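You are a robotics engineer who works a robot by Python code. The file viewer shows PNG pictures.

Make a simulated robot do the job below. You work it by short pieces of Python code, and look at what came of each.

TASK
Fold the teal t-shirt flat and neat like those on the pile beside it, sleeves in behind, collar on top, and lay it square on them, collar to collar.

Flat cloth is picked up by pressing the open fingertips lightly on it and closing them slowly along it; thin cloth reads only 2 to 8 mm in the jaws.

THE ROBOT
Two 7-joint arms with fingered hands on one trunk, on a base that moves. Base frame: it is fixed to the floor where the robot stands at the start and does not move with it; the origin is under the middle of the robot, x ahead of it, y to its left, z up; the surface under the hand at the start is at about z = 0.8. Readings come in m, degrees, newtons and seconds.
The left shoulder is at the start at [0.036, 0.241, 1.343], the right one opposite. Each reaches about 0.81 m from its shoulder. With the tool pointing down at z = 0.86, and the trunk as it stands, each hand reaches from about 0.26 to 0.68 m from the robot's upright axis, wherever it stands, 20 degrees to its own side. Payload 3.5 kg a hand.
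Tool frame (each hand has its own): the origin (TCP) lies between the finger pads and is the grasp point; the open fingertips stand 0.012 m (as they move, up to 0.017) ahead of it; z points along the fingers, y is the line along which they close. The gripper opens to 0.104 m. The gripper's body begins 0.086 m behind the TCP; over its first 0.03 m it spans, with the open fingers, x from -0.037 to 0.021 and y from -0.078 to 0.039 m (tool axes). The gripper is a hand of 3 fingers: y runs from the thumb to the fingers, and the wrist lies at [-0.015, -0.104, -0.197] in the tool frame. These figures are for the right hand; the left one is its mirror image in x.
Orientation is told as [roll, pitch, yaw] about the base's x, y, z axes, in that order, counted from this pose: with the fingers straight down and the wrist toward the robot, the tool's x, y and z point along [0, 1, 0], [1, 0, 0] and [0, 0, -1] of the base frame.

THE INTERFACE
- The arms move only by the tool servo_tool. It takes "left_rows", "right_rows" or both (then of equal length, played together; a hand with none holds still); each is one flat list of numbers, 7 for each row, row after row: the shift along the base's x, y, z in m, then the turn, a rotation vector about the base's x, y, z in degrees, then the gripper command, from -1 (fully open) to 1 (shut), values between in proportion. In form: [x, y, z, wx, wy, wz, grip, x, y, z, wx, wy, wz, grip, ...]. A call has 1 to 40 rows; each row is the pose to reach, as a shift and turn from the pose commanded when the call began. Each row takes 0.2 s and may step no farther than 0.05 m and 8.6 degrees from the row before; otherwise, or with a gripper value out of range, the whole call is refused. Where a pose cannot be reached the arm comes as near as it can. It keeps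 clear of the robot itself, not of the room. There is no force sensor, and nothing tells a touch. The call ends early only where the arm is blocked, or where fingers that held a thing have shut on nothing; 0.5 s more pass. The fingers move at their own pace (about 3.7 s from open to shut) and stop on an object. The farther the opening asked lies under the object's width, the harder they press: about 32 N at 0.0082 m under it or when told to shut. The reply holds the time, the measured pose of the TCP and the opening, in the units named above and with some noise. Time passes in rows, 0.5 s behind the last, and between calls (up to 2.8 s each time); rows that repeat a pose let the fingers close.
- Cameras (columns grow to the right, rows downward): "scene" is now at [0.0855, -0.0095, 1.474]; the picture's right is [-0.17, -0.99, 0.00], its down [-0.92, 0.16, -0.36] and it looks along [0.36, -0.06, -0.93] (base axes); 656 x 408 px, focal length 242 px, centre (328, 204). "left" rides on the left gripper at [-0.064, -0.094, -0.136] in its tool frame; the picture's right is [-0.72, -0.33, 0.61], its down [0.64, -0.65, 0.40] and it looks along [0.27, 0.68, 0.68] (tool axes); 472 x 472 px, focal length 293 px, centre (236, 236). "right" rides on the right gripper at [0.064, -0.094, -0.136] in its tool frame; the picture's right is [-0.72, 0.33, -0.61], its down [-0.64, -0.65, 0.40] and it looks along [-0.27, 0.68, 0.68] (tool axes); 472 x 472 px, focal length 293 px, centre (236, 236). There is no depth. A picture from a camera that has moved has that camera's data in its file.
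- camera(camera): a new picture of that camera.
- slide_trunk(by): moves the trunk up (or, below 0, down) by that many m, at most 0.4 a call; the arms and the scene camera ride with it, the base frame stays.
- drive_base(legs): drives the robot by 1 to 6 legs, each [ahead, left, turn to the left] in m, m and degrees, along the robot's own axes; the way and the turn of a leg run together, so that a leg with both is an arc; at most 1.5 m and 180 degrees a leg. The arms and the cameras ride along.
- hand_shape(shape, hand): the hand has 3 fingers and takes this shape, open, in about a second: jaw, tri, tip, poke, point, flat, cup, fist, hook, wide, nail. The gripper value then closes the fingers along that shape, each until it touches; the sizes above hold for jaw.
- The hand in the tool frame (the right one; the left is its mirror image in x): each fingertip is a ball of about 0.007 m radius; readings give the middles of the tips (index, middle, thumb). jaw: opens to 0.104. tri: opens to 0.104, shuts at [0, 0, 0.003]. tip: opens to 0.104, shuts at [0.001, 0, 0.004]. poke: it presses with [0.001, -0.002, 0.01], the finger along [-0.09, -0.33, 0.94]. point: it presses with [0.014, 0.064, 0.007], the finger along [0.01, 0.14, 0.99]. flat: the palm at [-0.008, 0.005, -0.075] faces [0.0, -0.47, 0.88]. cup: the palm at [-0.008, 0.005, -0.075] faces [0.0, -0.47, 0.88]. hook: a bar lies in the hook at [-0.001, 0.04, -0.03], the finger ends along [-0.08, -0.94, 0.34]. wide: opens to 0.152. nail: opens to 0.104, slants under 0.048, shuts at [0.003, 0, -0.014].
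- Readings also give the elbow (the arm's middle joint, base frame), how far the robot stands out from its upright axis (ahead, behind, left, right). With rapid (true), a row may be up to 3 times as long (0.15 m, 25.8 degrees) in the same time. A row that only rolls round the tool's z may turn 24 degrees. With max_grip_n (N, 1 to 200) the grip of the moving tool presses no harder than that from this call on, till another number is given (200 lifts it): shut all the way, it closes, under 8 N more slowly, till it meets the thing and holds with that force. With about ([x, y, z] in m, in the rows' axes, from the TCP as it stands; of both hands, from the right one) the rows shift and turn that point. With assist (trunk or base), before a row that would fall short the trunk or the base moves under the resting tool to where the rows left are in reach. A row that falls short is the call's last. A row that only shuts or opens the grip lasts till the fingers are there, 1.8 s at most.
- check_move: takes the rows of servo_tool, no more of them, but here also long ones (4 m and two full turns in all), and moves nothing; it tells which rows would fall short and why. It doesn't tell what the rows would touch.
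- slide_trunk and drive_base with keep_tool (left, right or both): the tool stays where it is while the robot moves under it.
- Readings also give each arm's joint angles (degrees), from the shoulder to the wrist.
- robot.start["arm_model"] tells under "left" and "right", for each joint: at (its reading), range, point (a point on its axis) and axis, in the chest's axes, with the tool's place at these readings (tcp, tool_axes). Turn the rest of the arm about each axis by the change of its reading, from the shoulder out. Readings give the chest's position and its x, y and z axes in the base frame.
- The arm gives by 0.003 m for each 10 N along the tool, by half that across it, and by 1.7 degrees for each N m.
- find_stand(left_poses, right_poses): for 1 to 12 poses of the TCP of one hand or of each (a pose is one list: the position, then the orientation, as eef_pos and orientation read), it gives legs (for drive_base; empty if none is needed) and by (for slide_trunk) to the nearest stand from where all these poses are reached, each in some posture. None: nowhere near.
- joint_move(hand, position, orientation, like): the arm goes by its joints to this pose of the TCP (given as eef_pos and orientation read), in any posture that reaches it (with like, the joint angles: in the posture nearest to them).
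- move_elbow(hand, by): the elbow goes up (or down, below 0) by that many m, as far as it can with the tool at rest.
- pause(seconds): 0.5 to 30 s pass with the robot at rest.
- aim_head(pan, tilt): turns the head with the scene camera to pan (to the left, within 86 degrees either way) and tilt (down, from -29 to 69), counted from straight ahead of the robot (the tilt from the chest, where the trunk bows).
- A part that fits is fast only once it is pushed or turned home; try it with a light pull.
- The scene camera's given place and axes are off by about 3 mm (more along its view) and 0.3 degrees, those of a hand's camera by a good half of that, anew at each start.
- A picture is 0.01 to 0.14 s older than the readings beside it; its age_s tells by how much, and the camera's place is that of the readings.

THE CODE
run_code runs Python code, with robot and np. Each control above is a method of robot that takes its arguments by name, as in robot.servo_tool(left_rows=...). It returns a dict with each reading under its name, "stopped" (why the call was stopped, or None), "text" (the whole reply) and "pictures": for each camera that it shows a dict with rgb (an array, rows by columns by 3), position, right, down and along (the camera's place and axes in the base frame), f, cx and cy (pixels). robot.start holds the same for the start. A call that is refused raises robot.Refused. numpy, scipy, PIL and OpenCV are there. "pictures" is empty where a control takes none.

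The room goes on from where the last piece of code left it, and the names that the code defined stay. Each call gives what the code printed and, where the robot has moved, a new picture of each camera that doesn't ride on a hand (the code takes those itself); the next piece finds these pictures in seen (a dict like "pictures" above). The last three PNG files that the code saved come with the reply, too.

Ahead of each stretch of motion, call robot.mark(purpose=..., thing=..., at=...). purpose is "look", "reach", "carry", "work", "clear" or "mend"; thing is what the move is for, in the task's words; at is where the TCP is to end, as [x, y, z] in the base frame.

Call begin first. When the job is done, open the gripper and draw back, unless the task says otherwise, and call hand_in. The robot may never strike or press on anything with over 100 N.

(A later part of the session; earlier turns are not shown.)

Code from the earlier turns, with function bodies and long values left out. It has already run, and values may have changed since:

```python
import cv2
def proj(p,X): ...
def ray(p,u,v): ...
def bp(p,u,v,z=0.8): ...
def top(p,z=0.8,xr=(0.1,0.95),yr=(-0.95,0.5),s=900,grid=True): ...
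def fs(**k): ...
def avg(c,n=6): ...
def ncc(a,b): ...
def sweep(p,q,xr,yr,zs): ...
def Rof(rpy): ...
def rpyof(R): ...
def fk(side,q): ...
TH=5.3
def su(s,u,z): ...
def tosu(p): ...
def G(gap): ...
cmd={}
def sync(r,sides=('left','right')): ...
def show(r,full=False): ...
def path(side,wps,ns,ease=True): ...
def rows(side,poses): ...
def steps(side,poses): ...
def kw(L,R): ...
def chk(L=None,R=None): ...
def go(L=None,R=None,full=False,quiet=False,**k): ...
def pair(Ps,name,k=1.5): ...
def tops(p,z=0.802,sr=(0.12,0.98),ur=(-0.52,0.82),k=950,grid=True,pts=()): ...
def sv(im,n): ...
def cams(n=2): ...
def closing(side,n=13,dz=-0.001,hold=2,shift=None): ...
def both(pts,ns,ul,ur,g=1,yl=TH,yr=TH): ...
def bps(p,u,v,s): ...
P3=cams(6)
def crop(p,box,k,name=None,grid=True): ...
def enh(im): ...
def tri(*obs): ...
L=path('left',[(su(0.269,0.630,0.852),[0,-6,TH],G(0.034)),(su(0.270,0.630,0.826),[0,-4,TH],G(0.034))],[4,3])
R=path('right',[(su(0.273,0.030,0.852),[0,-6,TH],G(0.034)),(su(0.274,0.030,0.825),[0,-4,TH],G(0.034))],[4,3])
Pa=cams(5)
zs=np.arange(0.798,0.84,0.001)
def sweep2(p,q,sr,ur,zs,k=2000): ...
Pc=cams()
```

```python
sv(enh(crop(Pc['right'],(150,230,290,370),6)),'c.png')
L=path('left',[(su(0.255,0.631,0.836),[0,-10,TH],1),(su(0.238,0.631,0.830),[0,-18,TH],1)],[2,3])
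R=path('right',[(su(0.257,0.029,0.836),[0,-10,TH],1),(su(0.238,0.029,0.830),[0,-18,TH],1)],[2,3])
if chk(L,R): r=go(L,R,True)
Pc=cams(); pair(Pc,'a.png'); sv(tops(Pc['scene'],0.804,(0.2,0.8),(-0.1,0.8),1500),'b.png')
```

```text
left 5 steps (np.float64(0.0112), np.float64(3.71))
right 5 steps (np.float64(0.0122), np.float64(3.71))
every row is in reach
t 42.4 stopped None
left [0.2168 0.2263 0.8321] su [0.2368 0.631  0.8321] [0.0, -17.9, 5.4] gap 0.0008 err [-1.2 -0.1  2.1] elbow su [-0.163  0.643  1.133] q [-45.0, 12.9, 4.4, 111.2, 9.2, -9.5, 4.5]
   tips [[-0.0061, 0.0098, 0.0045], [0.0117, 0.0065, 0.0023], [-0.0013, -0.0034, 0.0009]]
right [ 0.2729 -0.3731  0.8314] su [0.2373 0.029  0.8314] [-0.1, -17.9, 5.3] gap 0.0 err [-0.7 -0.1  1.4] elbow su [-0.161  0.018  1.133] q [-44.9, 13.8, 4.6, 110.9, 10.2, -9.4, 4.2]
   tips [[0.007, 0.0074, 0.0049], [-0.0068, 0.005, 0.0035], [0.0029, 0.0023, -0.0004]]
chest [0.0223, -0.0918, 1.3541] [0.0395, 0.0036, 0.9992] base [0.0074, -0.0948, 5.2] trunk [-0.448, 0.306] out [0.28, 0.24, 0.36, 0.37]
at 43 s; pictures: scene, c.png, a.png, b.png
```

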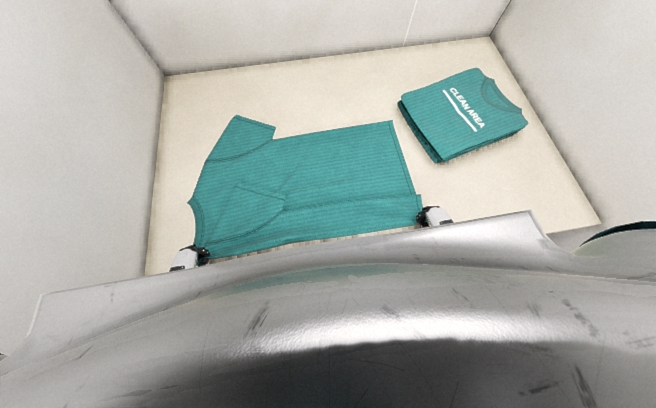

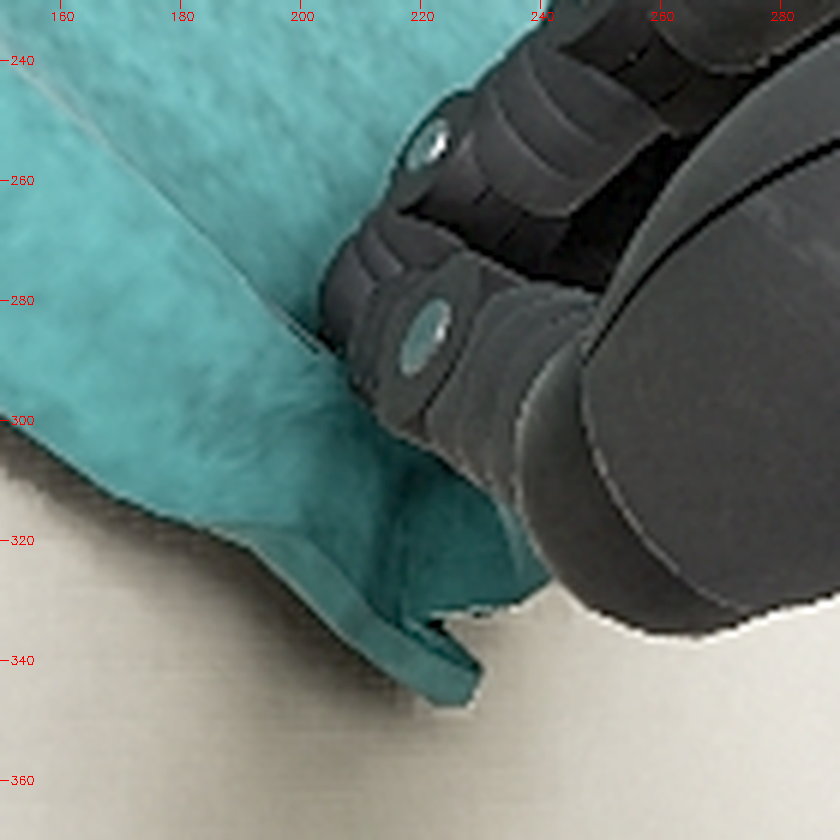

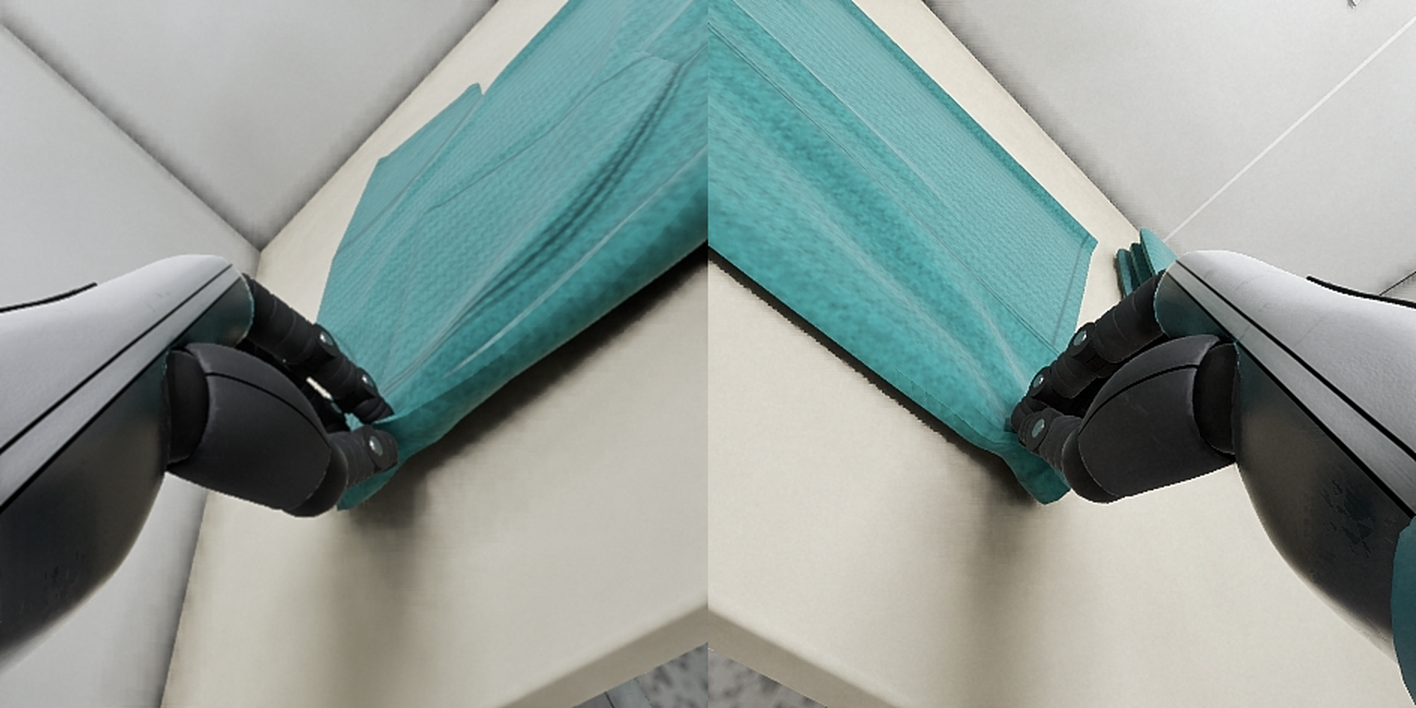

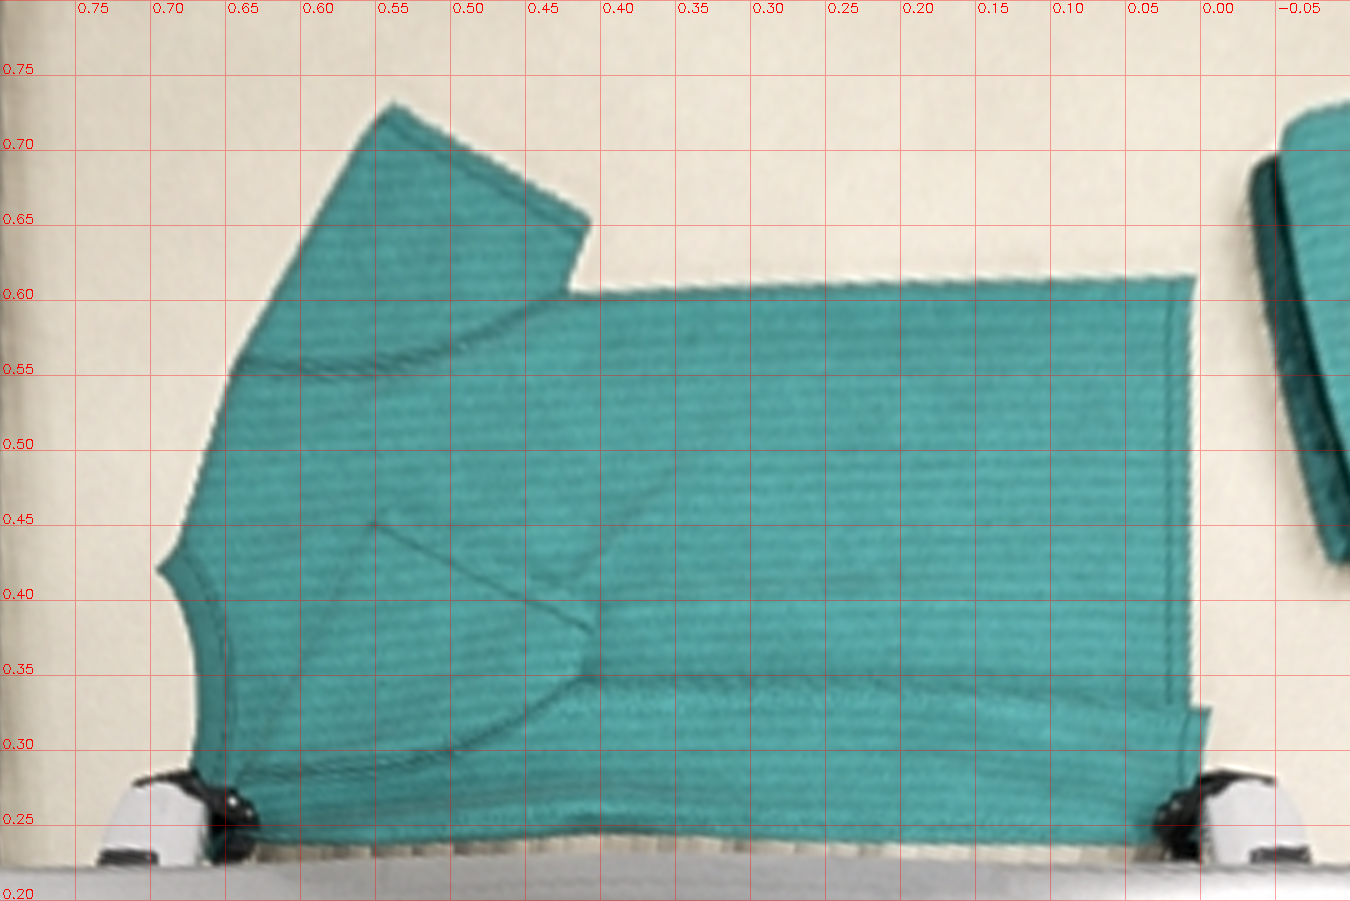

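```python
robot.mark(purpose='clear',thing='teal t-shirt',at=[float(x) for x in su(0.25,0.03,0.89)])
def rel(side,u,s):
    a=path(side,[(su(s,u,0.822),[0,-20,TH],1)],[2])
    b=[(a[-1][0],a[-1][1],G(0.03))]*4
    return a+b
r=go(rel('left',0.631,0.233),rel('right',0.029,0.235),quiet=True)
L=path('left',[(su(0.224,0.631,0.845),[0,-19,TH],G(0.034)),(su(0.25,0.62,0.895),[0,-15,TH],G(0.034))],[2,3])
R=path('right',[(su(0.226,0.029,0.845),[0,-19,TH],G(0.034)),(su(0.25,0.029,0.895),[0,-15,TH],G(0.034))],[2,3])
if chk(L,R): r=go(L,R,True)
Pc=cams(4); pair(Pc,'a.png'); sv(tops(Pc['scene'],0.804,(0.2,0.8),(-0.1,0.8),1500),'b.png')
```

```text
left 5 steps (np.float64(0.0251), np.float64(1.77))
right 5 steps (np.float64(0.024), np.float64(1.77))
every row is in reach
t 46.3 stopped None
left [0.2302 0.2164 0.897 ] su [0.2492 0.6199 0.897 ] [0.0, -14.7, 5.5] gap 0.0336 err [-0.8 -0.1  2. ] elbow su [-0.171  0.64   1.14 ] q [-47.0, 12.2, 6.6, 128.3, 8.7, -27.9, 5.6]
   tips [[-0.0064, 0.0244, 0.0038], [0.0113, 0.0236, 0.0036], [0.0002, -0.0246, 0.0029]]
right [ 0.285  -0.3722  0.8967] su [0.2494 0.0288 0.8967] [-0.1, -14.8, 5.4] gap 0.0325 err [-0.6 -0.3  1.7] elbow su [-0.169  0.009  1.144] q [-47.4, 15.3, 8.2, 127.3, 11.4, -26.6, 6.3]
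   tips [[0.0063, 0.0234, 0.0037], [-0.0117, 0.0242, 0.0038], [-0.0004, -0.0248, 0.0032]]
chest [0.0222, -0.0917, 1.3541] [0.0395, 0.0037, 0.9992] base [0.0074, -0.0948, 5.2] trunk [-0.448, 0.306] out [0.3, 0.24, 0.36, 0.38]
at 46 s; pictures: scene, a.png, b.png
```

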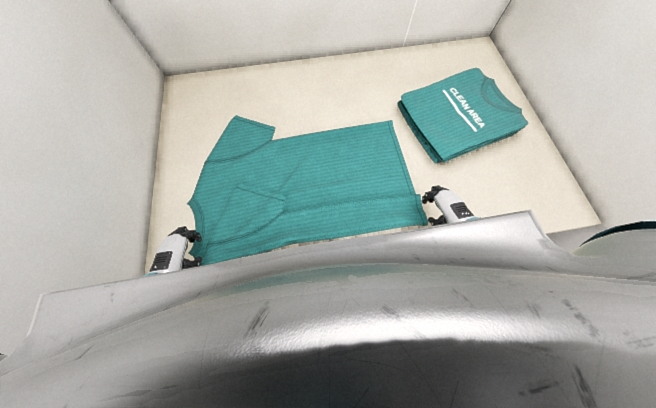

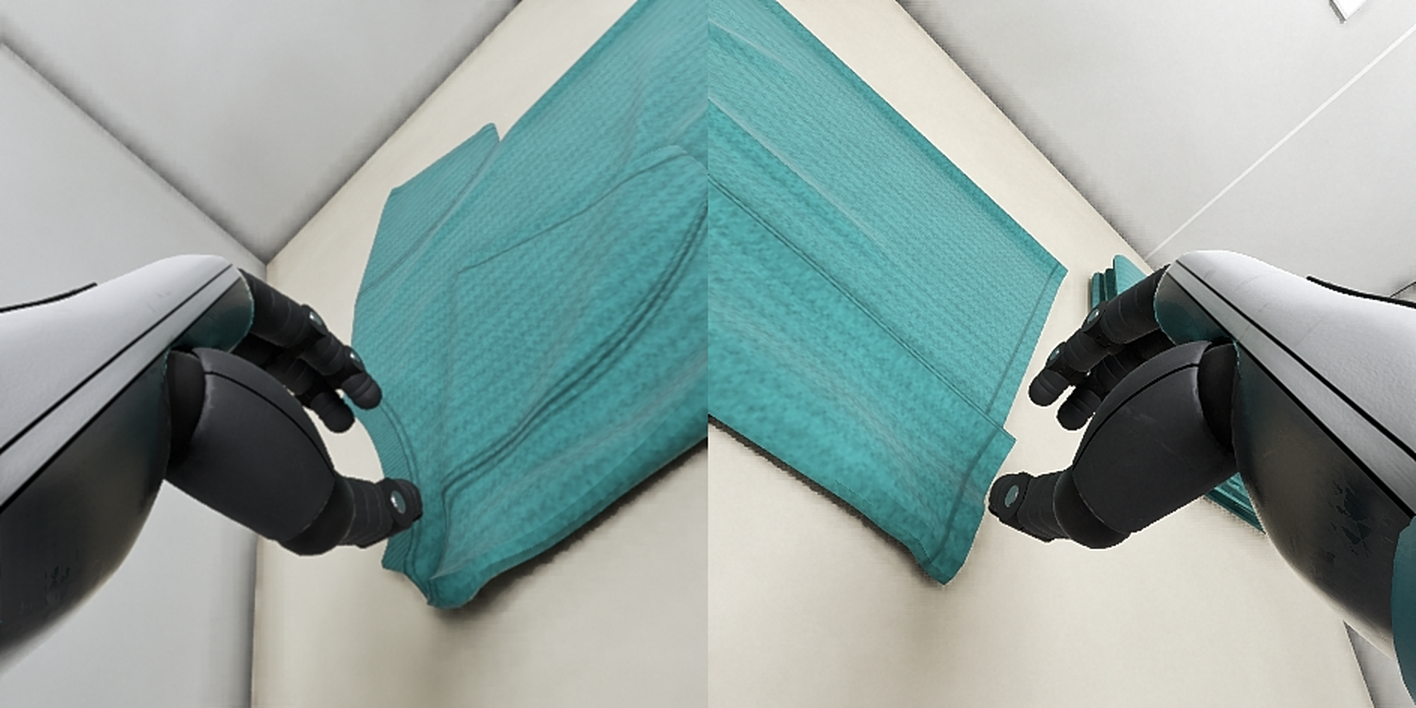

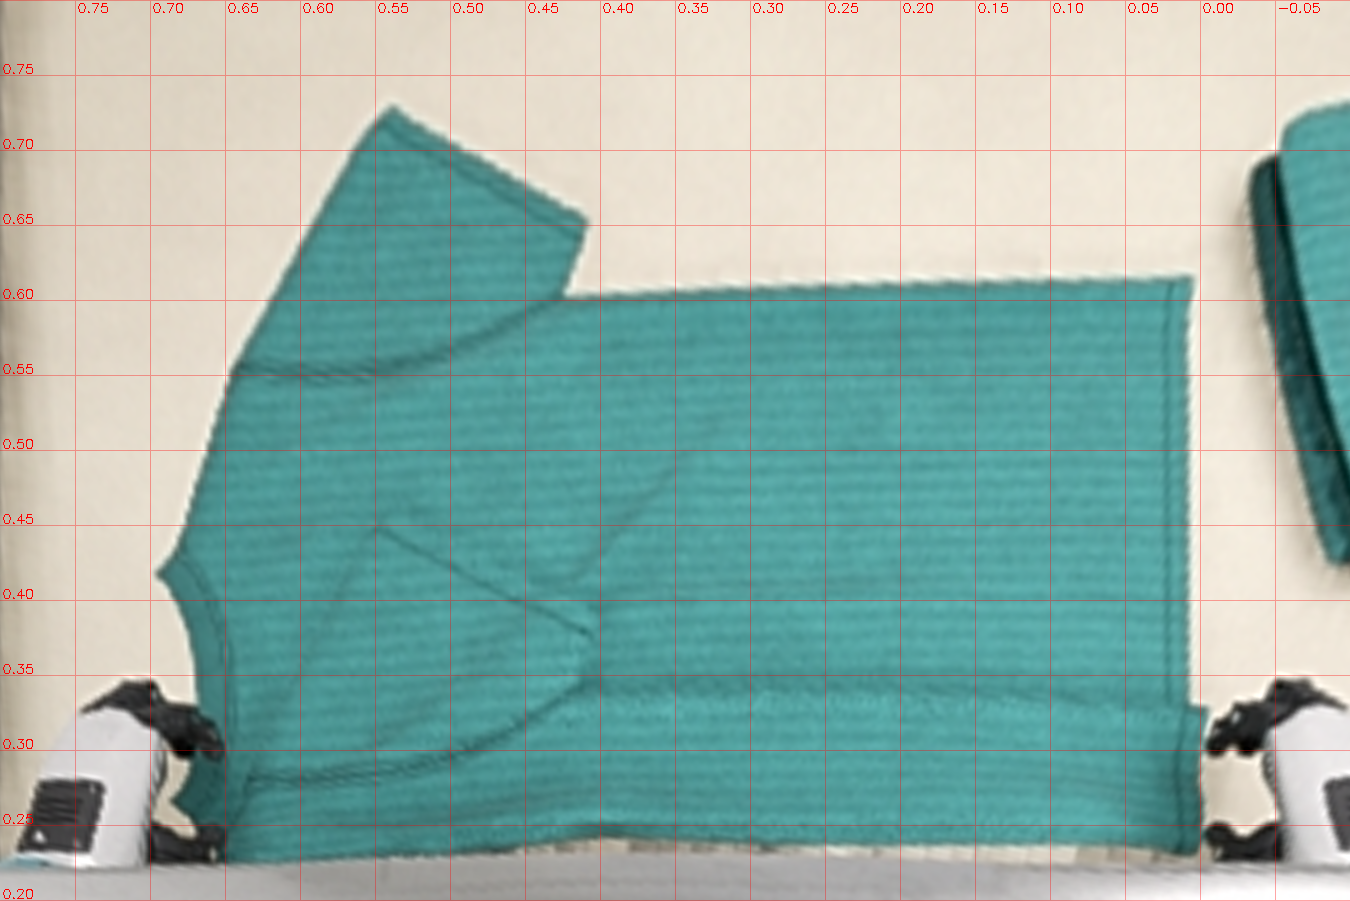

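```python
robot.mark(purpose='reach',thing='teal t-shirt',at=[float(x) for x in su(0.685,0.50,0.812)])
L=path('left',[(su(0.45,0.57,0.98),[0,-8,TH-8],G(0.034)),(su(0.665,0.505,1.02),[0,0,TH-20],G(0.034))],[6,7])
R=path('right',[(su(0.42,0.029,0.98),[0,-8,TH],G(0.034)),(su(0.595,0.03,1.02),[0,1,TH],G(0.034))],[6,7])
if chk(L,R):
    r=go(L,R,quiet=True); P4=cams(3)
    r=robot.slide_trunk(by=-0.16); sync(r); show(r,True)
    Pc=cams(4); pair(Pc,'a.png')
    sv(np.hstack([tops(Pc['left'],0.8025,(0.55,0.78),(0.38,0.60),2800),tops(Pc['right'],0.8025,(0.47,0.70),(-0.05,0.17),2800)]),'b.png')
    sv(tops(P4['scene'],0.804,(0.2,0.8),(-0.1,0.8),1500),'c.png')
```

```text
left 13 steps (np.float64(0.049), np.float64(2.74))
right 13 steps (np.float64(0.0419), np.float64(1.71))
every row is in reach
t 52.3 stopped None
left [0.6542 0.1404 0.8627] su [0.6644 0.5051 0.8627] [-0.2, 0.1, -14.5] gap 0.0336 err [0. 0. 0.] elbow su [0.303 0.608 1.004] q [53.9, 8.4, -18.3, 64.7, 24.0, -70.5, -6.7]
   tips [[-0.0064, 0.0244, 0.0038], [0.0113, 0.0236, 0.0036], [0.0002, -0.0246, 0.0029]]
right [ 0.6279 -0.3395  0.8623] su [0.5939 0.0297 0.8623] [0.0, 1.3, 5.4] gap 0.0325 err [0. 0. 0.] elbow su [ 0.235 -0.011  0.961] q [37.8, 20.7, -8.0, 89.7, 19.8, -81.2, 7.4]
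   tips [[0.0063, 0.0234, 0.0037], [-0.0117, 0.0242, 0.0038], [-0.0004, -0.0248, 0.0032]]
chest [0.0567, -0.0885, 1.1948] [0.1358, 0.0126, 0.9907] base [0.0073, -0.0948, 5.2] trunk [-0.288, 0.466] out [0.73, 0.24, 0.34, 0.41]
at 52 s; pictures: scene, a.png, b.png, c.png
```

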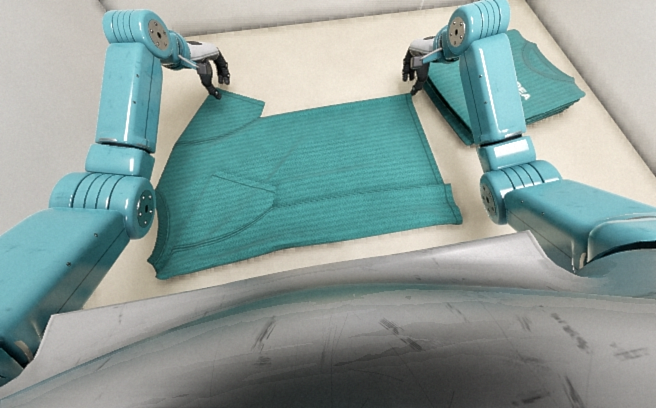

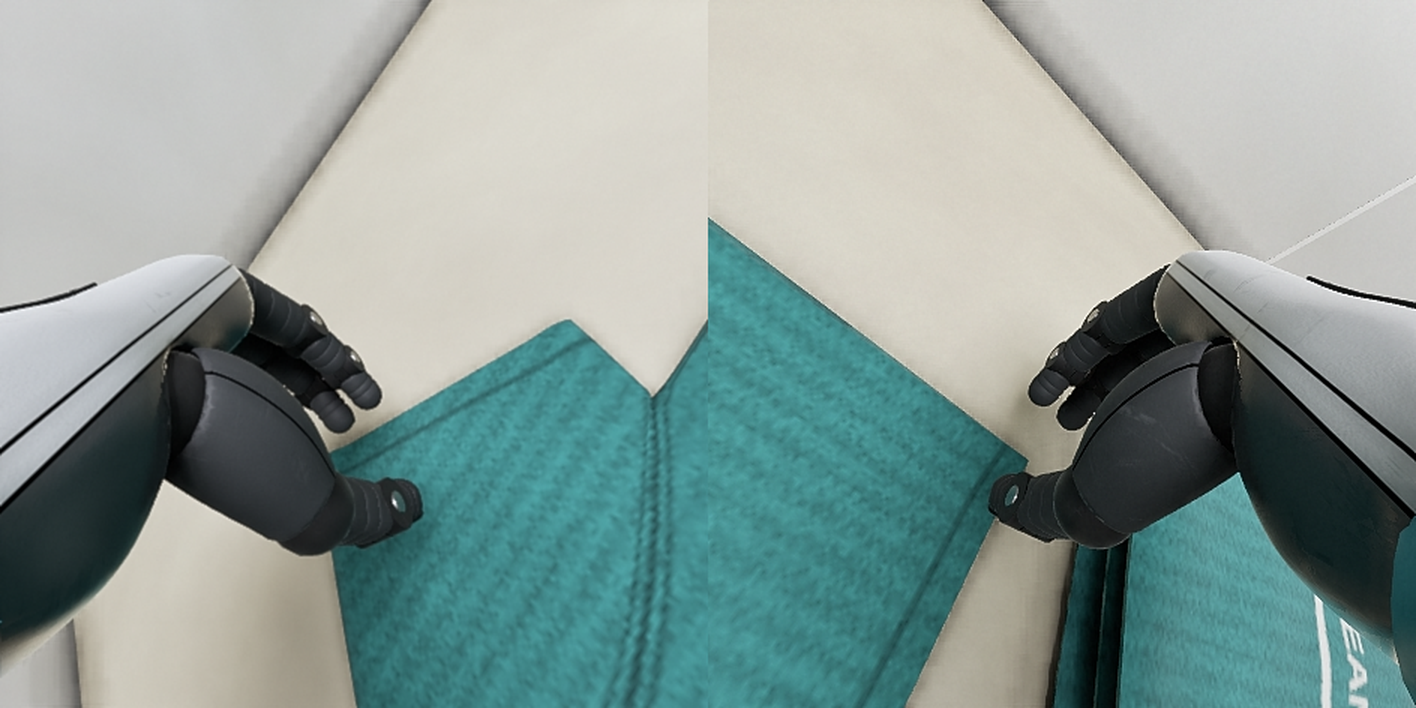

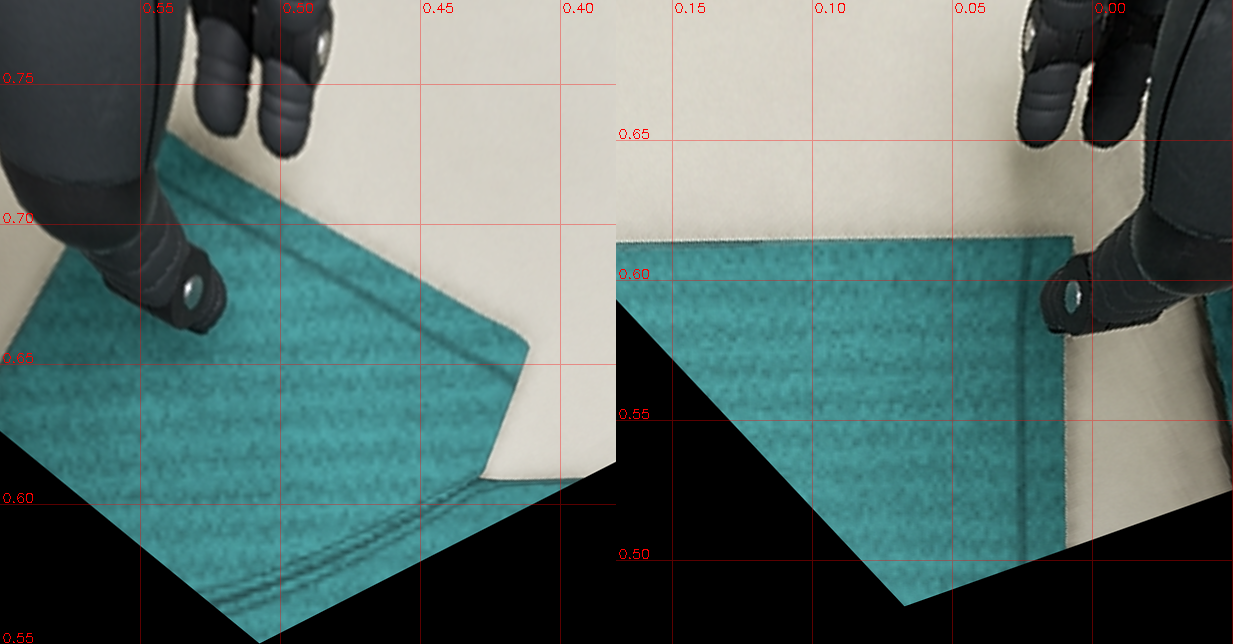

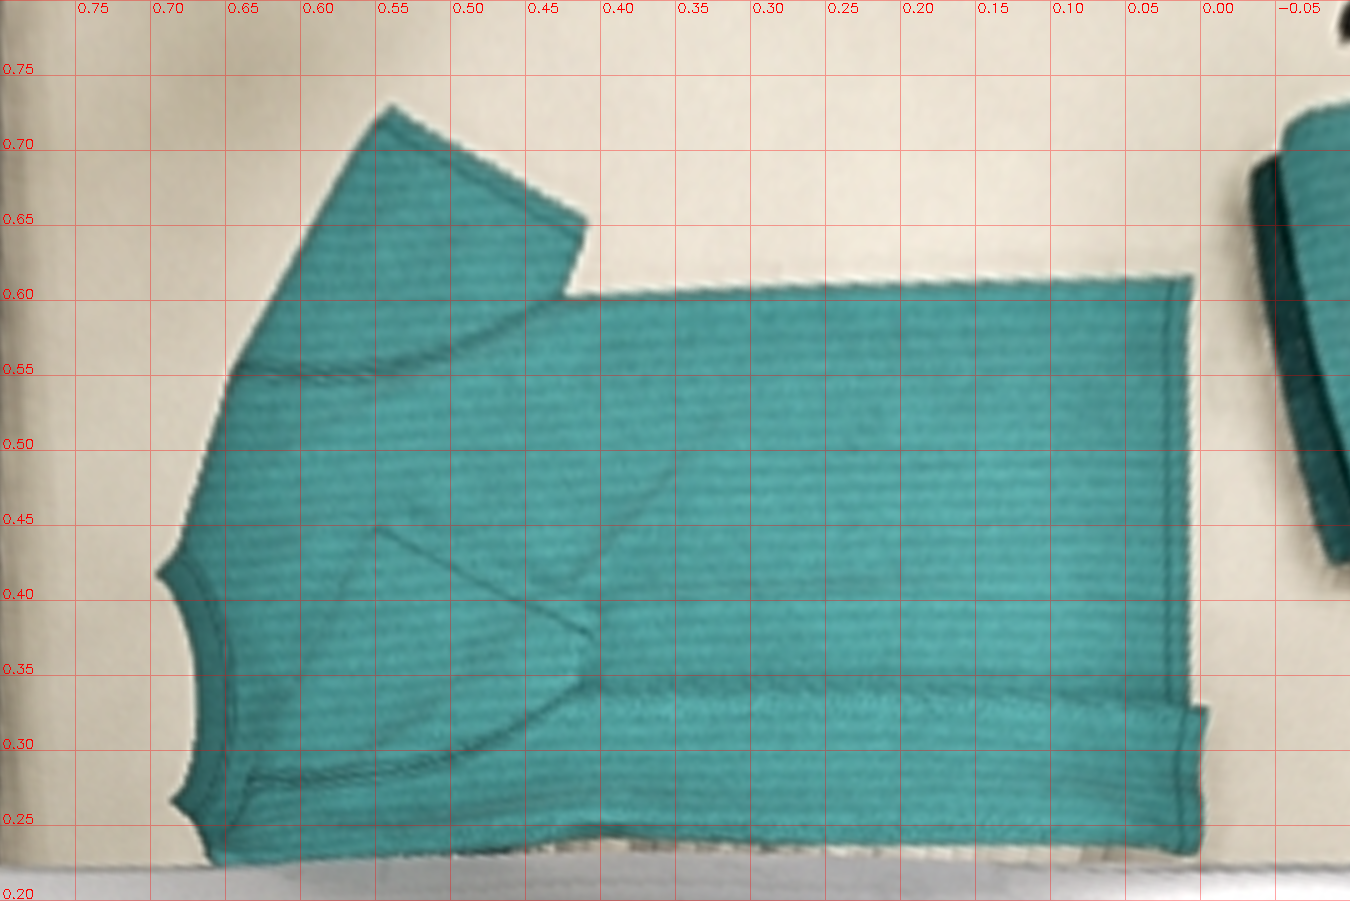

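```python
oL=[0,0.8,TH-20]; oR=[0,0.8,TH]
L=path('left',[(su(0.684,0.5025,0.822),oL,G(0.034)),(su(0.684,0.5025,0.8095),oL,G(0.034))],[3,2])
R=path('right',[(su(0.593,0.034,0.822),oR,G(0.034)),(su(0.593,0.034,0.8095),oR,G(0.034))],[3,2])
if chk(L,R):
    r=go(L,R); Pa=cams(); pair(Pa,'a.png')
    r=go(closing('left',8,-0.001,1,-0.008*cmd['left'][1][:,1]),closing('right',8,-0.001,1,-0.008*cmd['right'][1][:,1]),True)
    Pc=cams(); pair(Pc,'b.png')
```

```text
left 5 steps (np.float64(0.0201), np.float64(0.36))
right 5 steps (np.float64(0.0177), np.float64(0.25))
every row is in reach
t 53.8 stopped None
left [0.6749 0.1394 0.8128] su [0.6849 0.5022 0.8128] [0.3, 0.5, -14.5] gap 0.0342 err [ 0.9 -0.2  3.3] elbow su [0.317 0.589 1.02 ] q [58.0, 5.0, -18.9, 45.7, 24.3, -57.7, -11.8]
right [ 0.6272 -0.3348  0.8132] su [0.5936 0.0344 0.8132] [-0.1, 0.7, 5.4] gap 0.0332 err [0.6 0.5 3.7] elbow su [ 0.221 -0.004  0.948] q [34.3, 19.2, -8.9, 84.8, 17.9, -72.5, 6.9]
t 56.5 stopped None
left [0.6682 0.1407 0.8126] su [0.6783 0.5041 0.8126] [0.2, 0.2, -14.6] gap 0.0054 err [ 2. -1.  4.] elbow su [0.31  0.595 1.01 ] q [55.7, 6.0, -18.8, 50.3, 24.2, -59.2, -11.0]
   tips [[-0.0061, 0.0098, 0.004], [0.0107, 0.0066, 0.0017], [-0.0002, -0.0001, -0.0004]]
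right [ 0.6203 -0.3362  0.8122] su [0.5866 0.0337 0.8122] [0.0, 0.3, 5.3] gap 0.0059 err [ 1.6 -0.2  3.6] elbow su [ 0.213 -0.006  0.944] q [32.5, 19.6, -8.5, 87.2, 18.0, -72.6, 7.4]
   tips [[0.0073, 0.0095, 0.0046], [-0.0109, 0.0087, 0.0028], [0.0017, -0.0049, 0.0005]]
chest [0.056, -0.0886, 1.1948] [0.1351, 0.0125, 0.9908] base [0.0074, -0.0949, 5.2] trunk [-0.288, 0.466] out [0.73, 0.24, 0.32, 0.4]
at 57 s; pictures: scene, a.png, b.png
```

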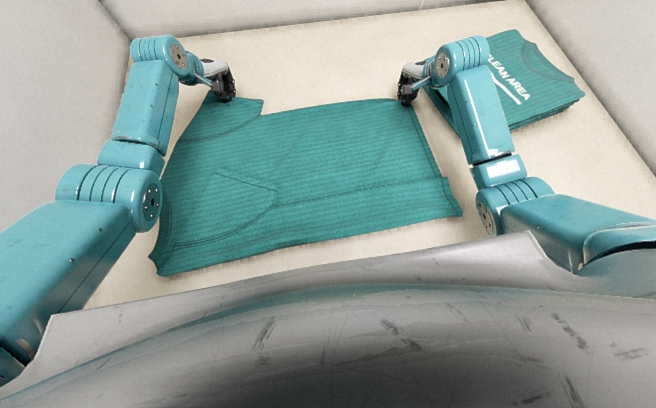

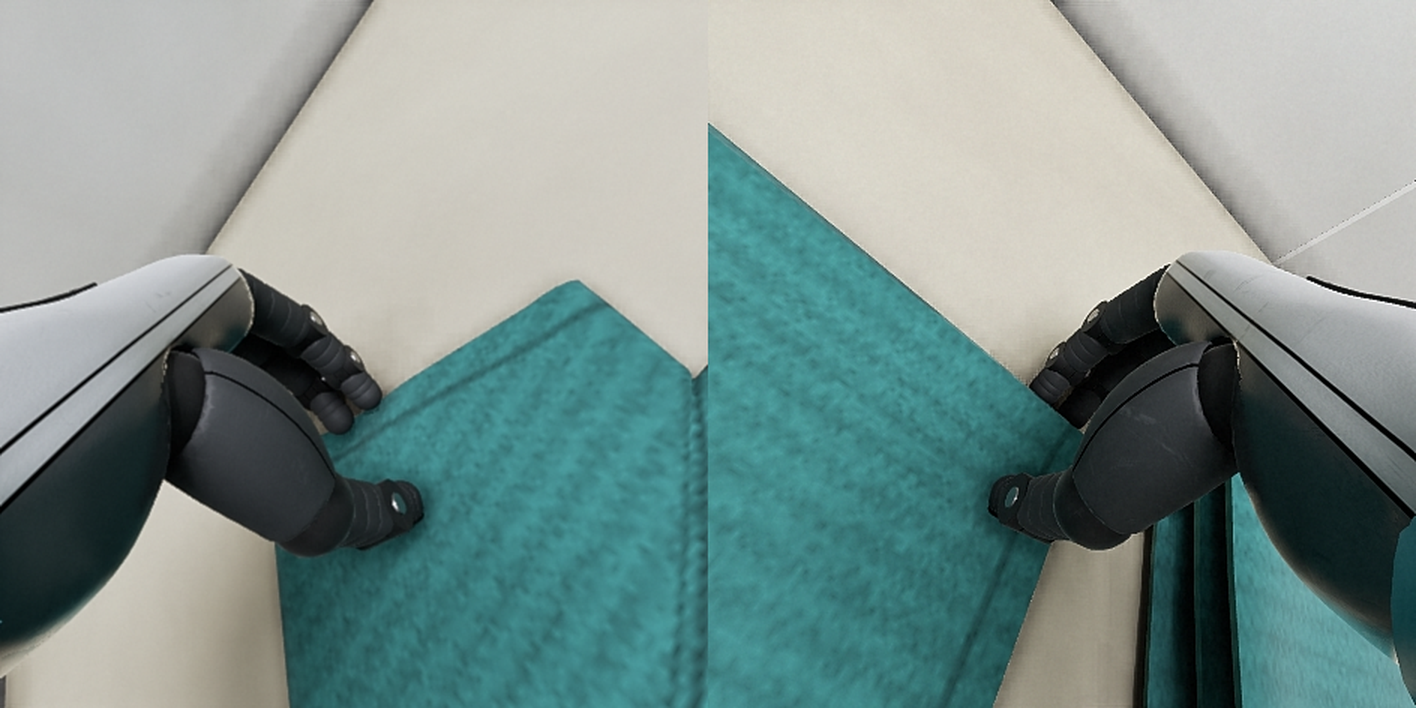

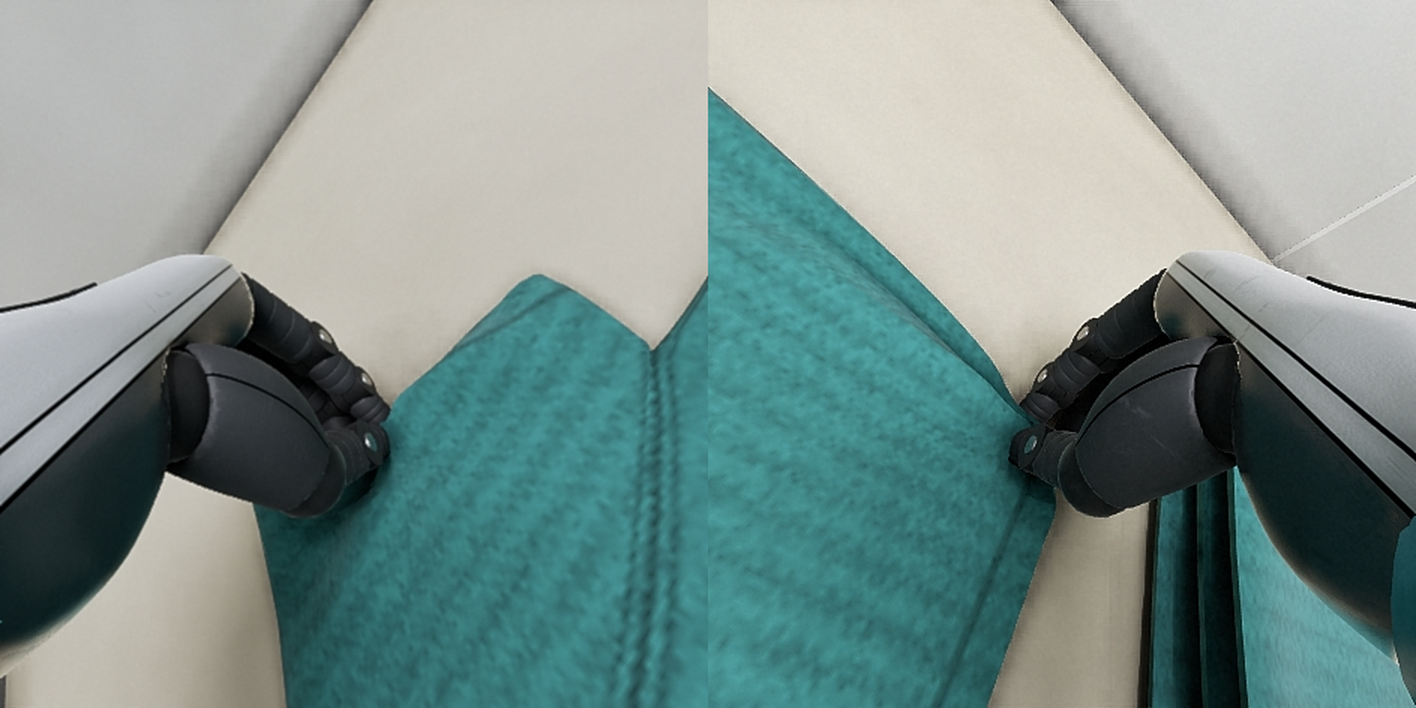

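```python
sv(tops(Pc['scene'],0.804,(0.18,0.8),(-0.1,0.8),1500),'c.png')
robot.mark(purpose='work',thing='teal t-shirt',at=[float(x) for x in su(0.45,0.03,0.83)])
L=path('left',[(su(0.665,0.503,0.845),[0,-1,TH-20],1),(su(0.60,0.502,0.925),[0,-6,TH-13],1),(su(0.495,0.499,0.962),[0,-14,TH-2],1)],[3,4,4])
R=path('right',[(su(0.584,0.033,0.832),[0,-1,TH],1),(su(0.558,0.032,0.866),[0,-7,TH],1),(su(0.51,0.030,0.880),[0,-17,TH],1)],[3,4,4])
if chk(L,R): r=go(L,R,True)
Pc=cams(); pair(Pc,'a.png')
```

```text
left 11 steps (np.float64(0.0368), np.float64(4.51))
right 11 steps (np.float64(0.0166), np.float64(3.32))
every row is in reach
t 60.1 stopped None
left [0.4858 0.1184 0.961 ] su [0.4947 0.4987 0.961 ] [0.1, -14.0, 3.2] gap 0.0011 err [-0.3 -0.3 -1. ] elbow su [0.202 0.664 0.936] q [30.3, 20.0, -24.7, 131.8, 5.5, -96.7, 30.5]
   tips [[-0.0076, 0.0073, 0.0039], [0.0081, 0.0079, 0.0045], [-0.0005, 0.0014, -0.0006]]
right [ 0.5448 -0.3471  0.8796] su [0.5104 0.0298 0.8796] [0.0, -16.9, 5.3] gap 0.004 err [ 0.4 -0.2 -0.4] elbow su [ 0.104 -0.03   0.917] q [9.4, 23.7, 1.2, 121.8, 16.4, -68.1, 12.2]
   tips [[0.0073, 0.0095, 0.0046], [-0.0125, 0.0084, 0.002], [0.0017, -0.0049, 0.0005]]
chest [0.0571, -0.0885, 1.1947] [0.1361, 0.0126, 0.9906] base [0.0074, -0.0948, 5.2] trunk [-0.288, 0.466] out [0.55, 0.24, 0.4, 0.43]
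at 61 s; pictures: scene, c.png, a.png
```

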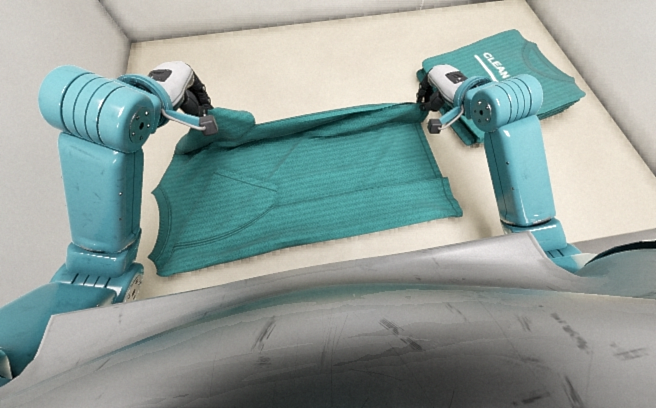

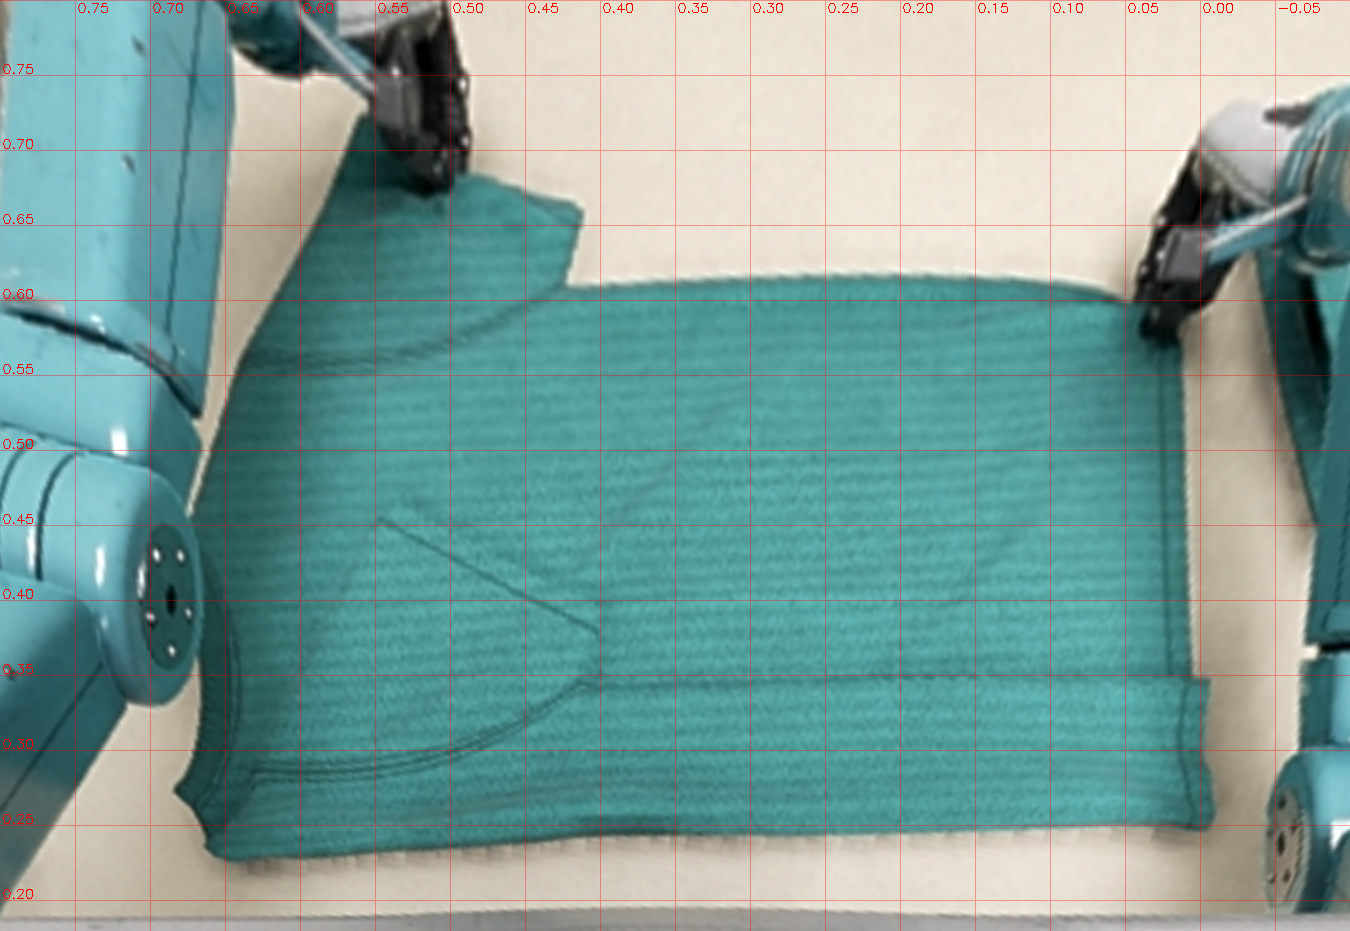

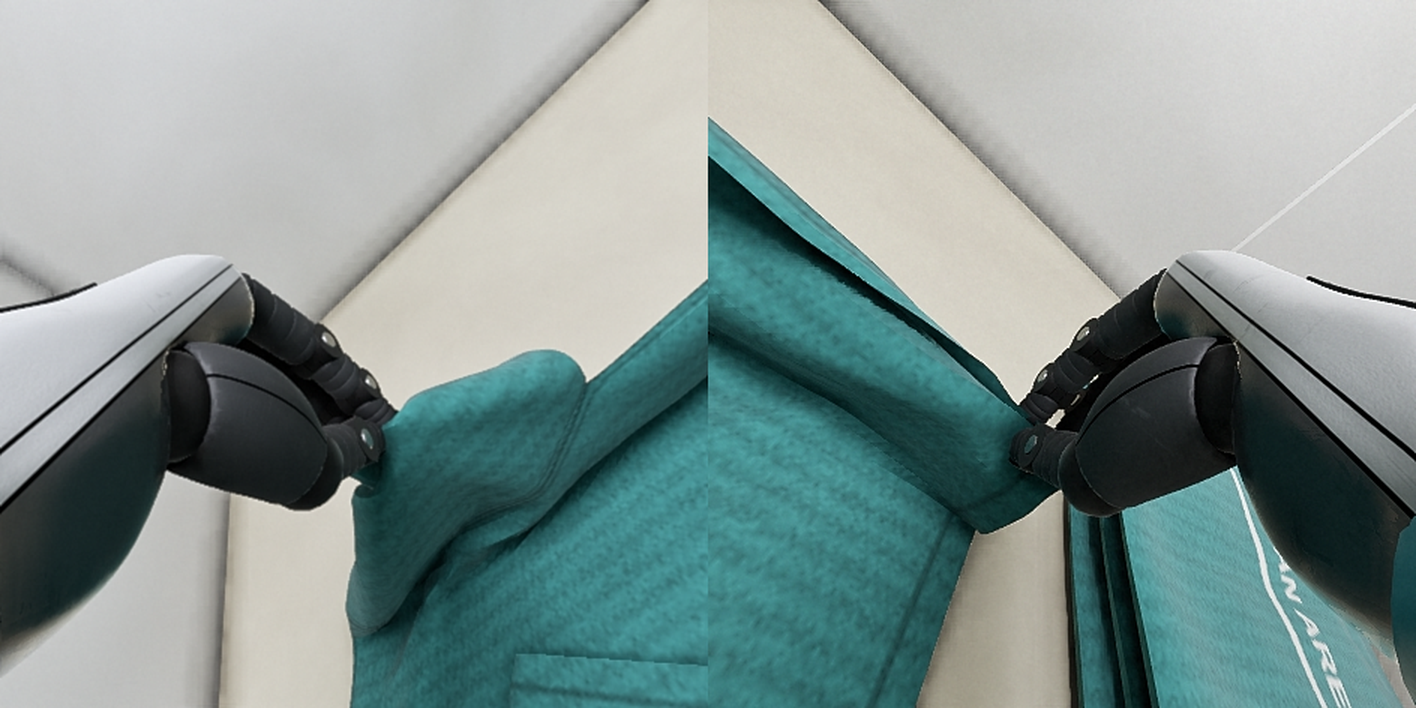

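```python
Pc=cams(4)
sv(enh(crop(Pc['scene'],(140,70,480,290),4)),'a.png'); sv(tops(Pc['scene'],0.804,(0.18,0.8),(-0.1,0.8),1500),'b.png')
```

```text
at 61 s; pictures: a.png, b.png
```

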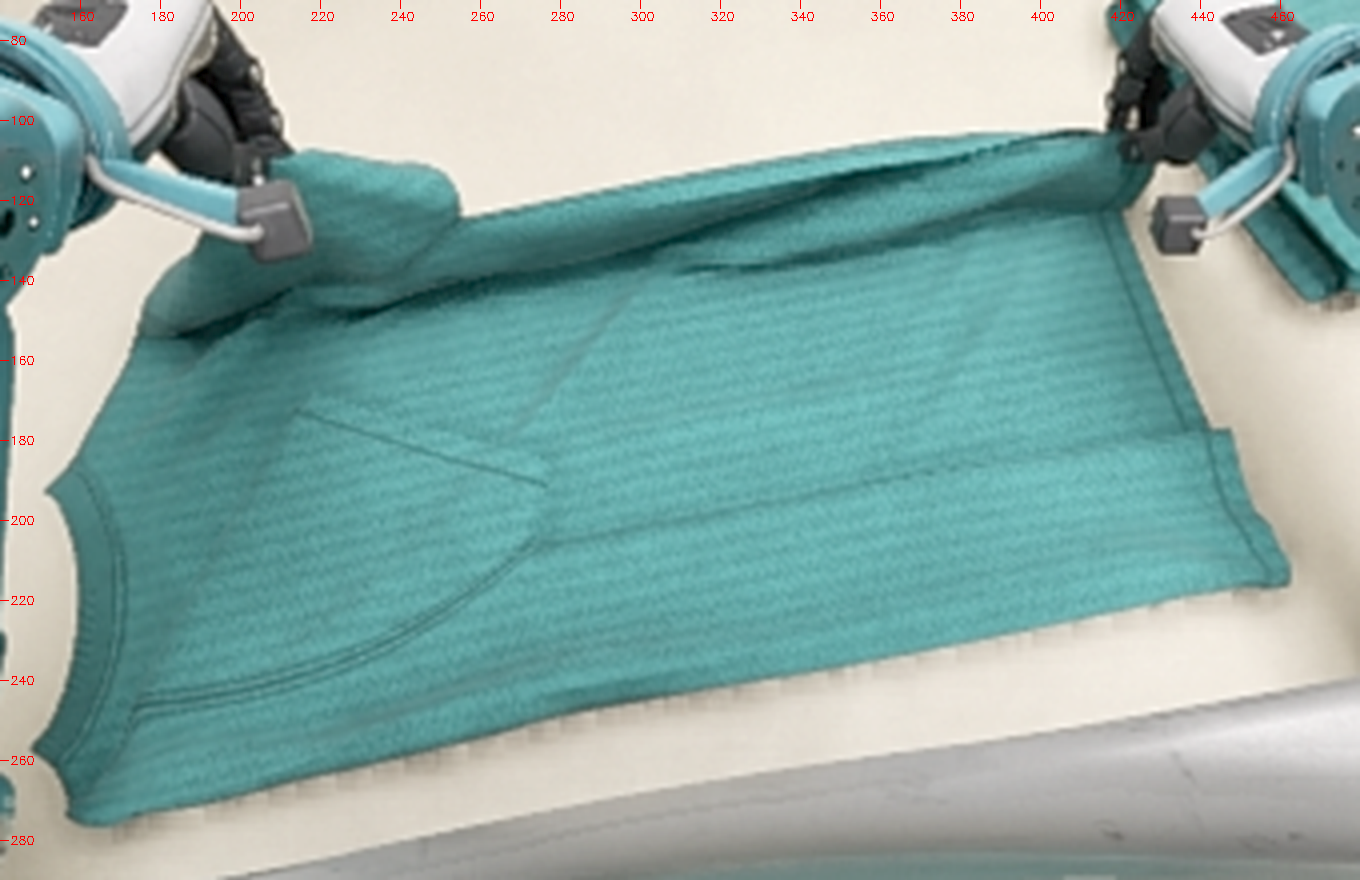

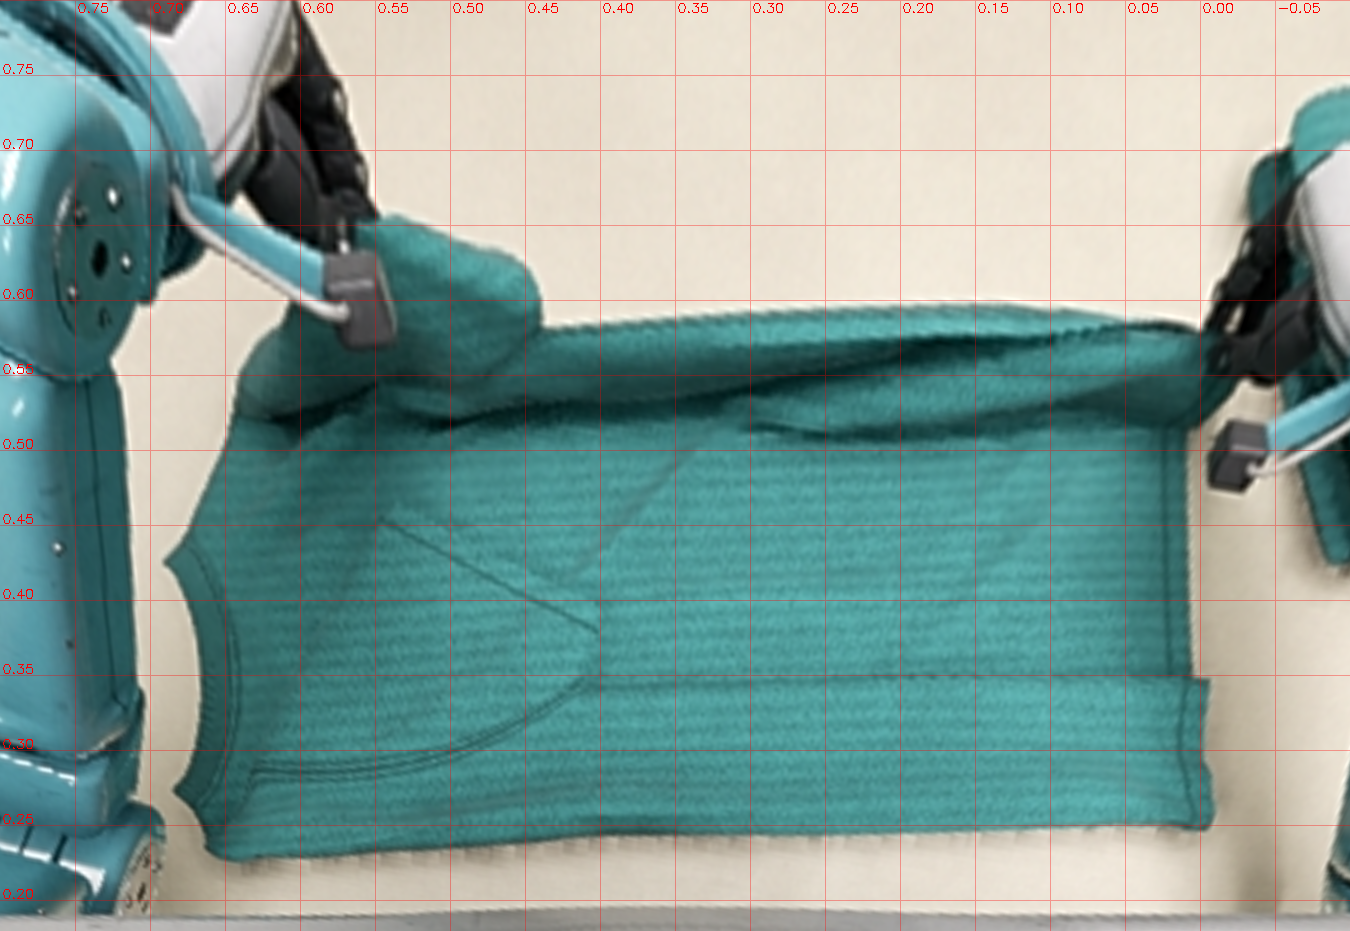

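```python
L=path('left',[(su(0.465,0.506,0.968),[0,-18,TH],1),(su(0.405,0.505,0.930),[0,-24,TH+5],1),(su(0.345,0.498,0.845),[0,-28,TH+10],1)],[2,3,4])
R=path('right',[(su(0.50,0.021,0.884),[0,-21,TH],1),(su(0.473,0.021,0.872),[0,-28,TH],1),(su(0.450,0.025,0.838),[0,-34,TH],1)],[2,3,4])
ok=chk(L,R)
```

```text
left 9 steps (np.float64(0.0344), np.float64(2.82))
right 9 steps (np.float64(0.0137), np.float64(2.54))
left hand would fall short: row 4, 5, 6, 7, 8, 9 (row 4: joint 4 at its end (1 is at the shoulder); short by 0.027 m and 3.0 degrees; another posture of the arm reaches the last pose; with assist the robot looks for a place from which the rows are in reach)
at 61 s; pictures: scene
```

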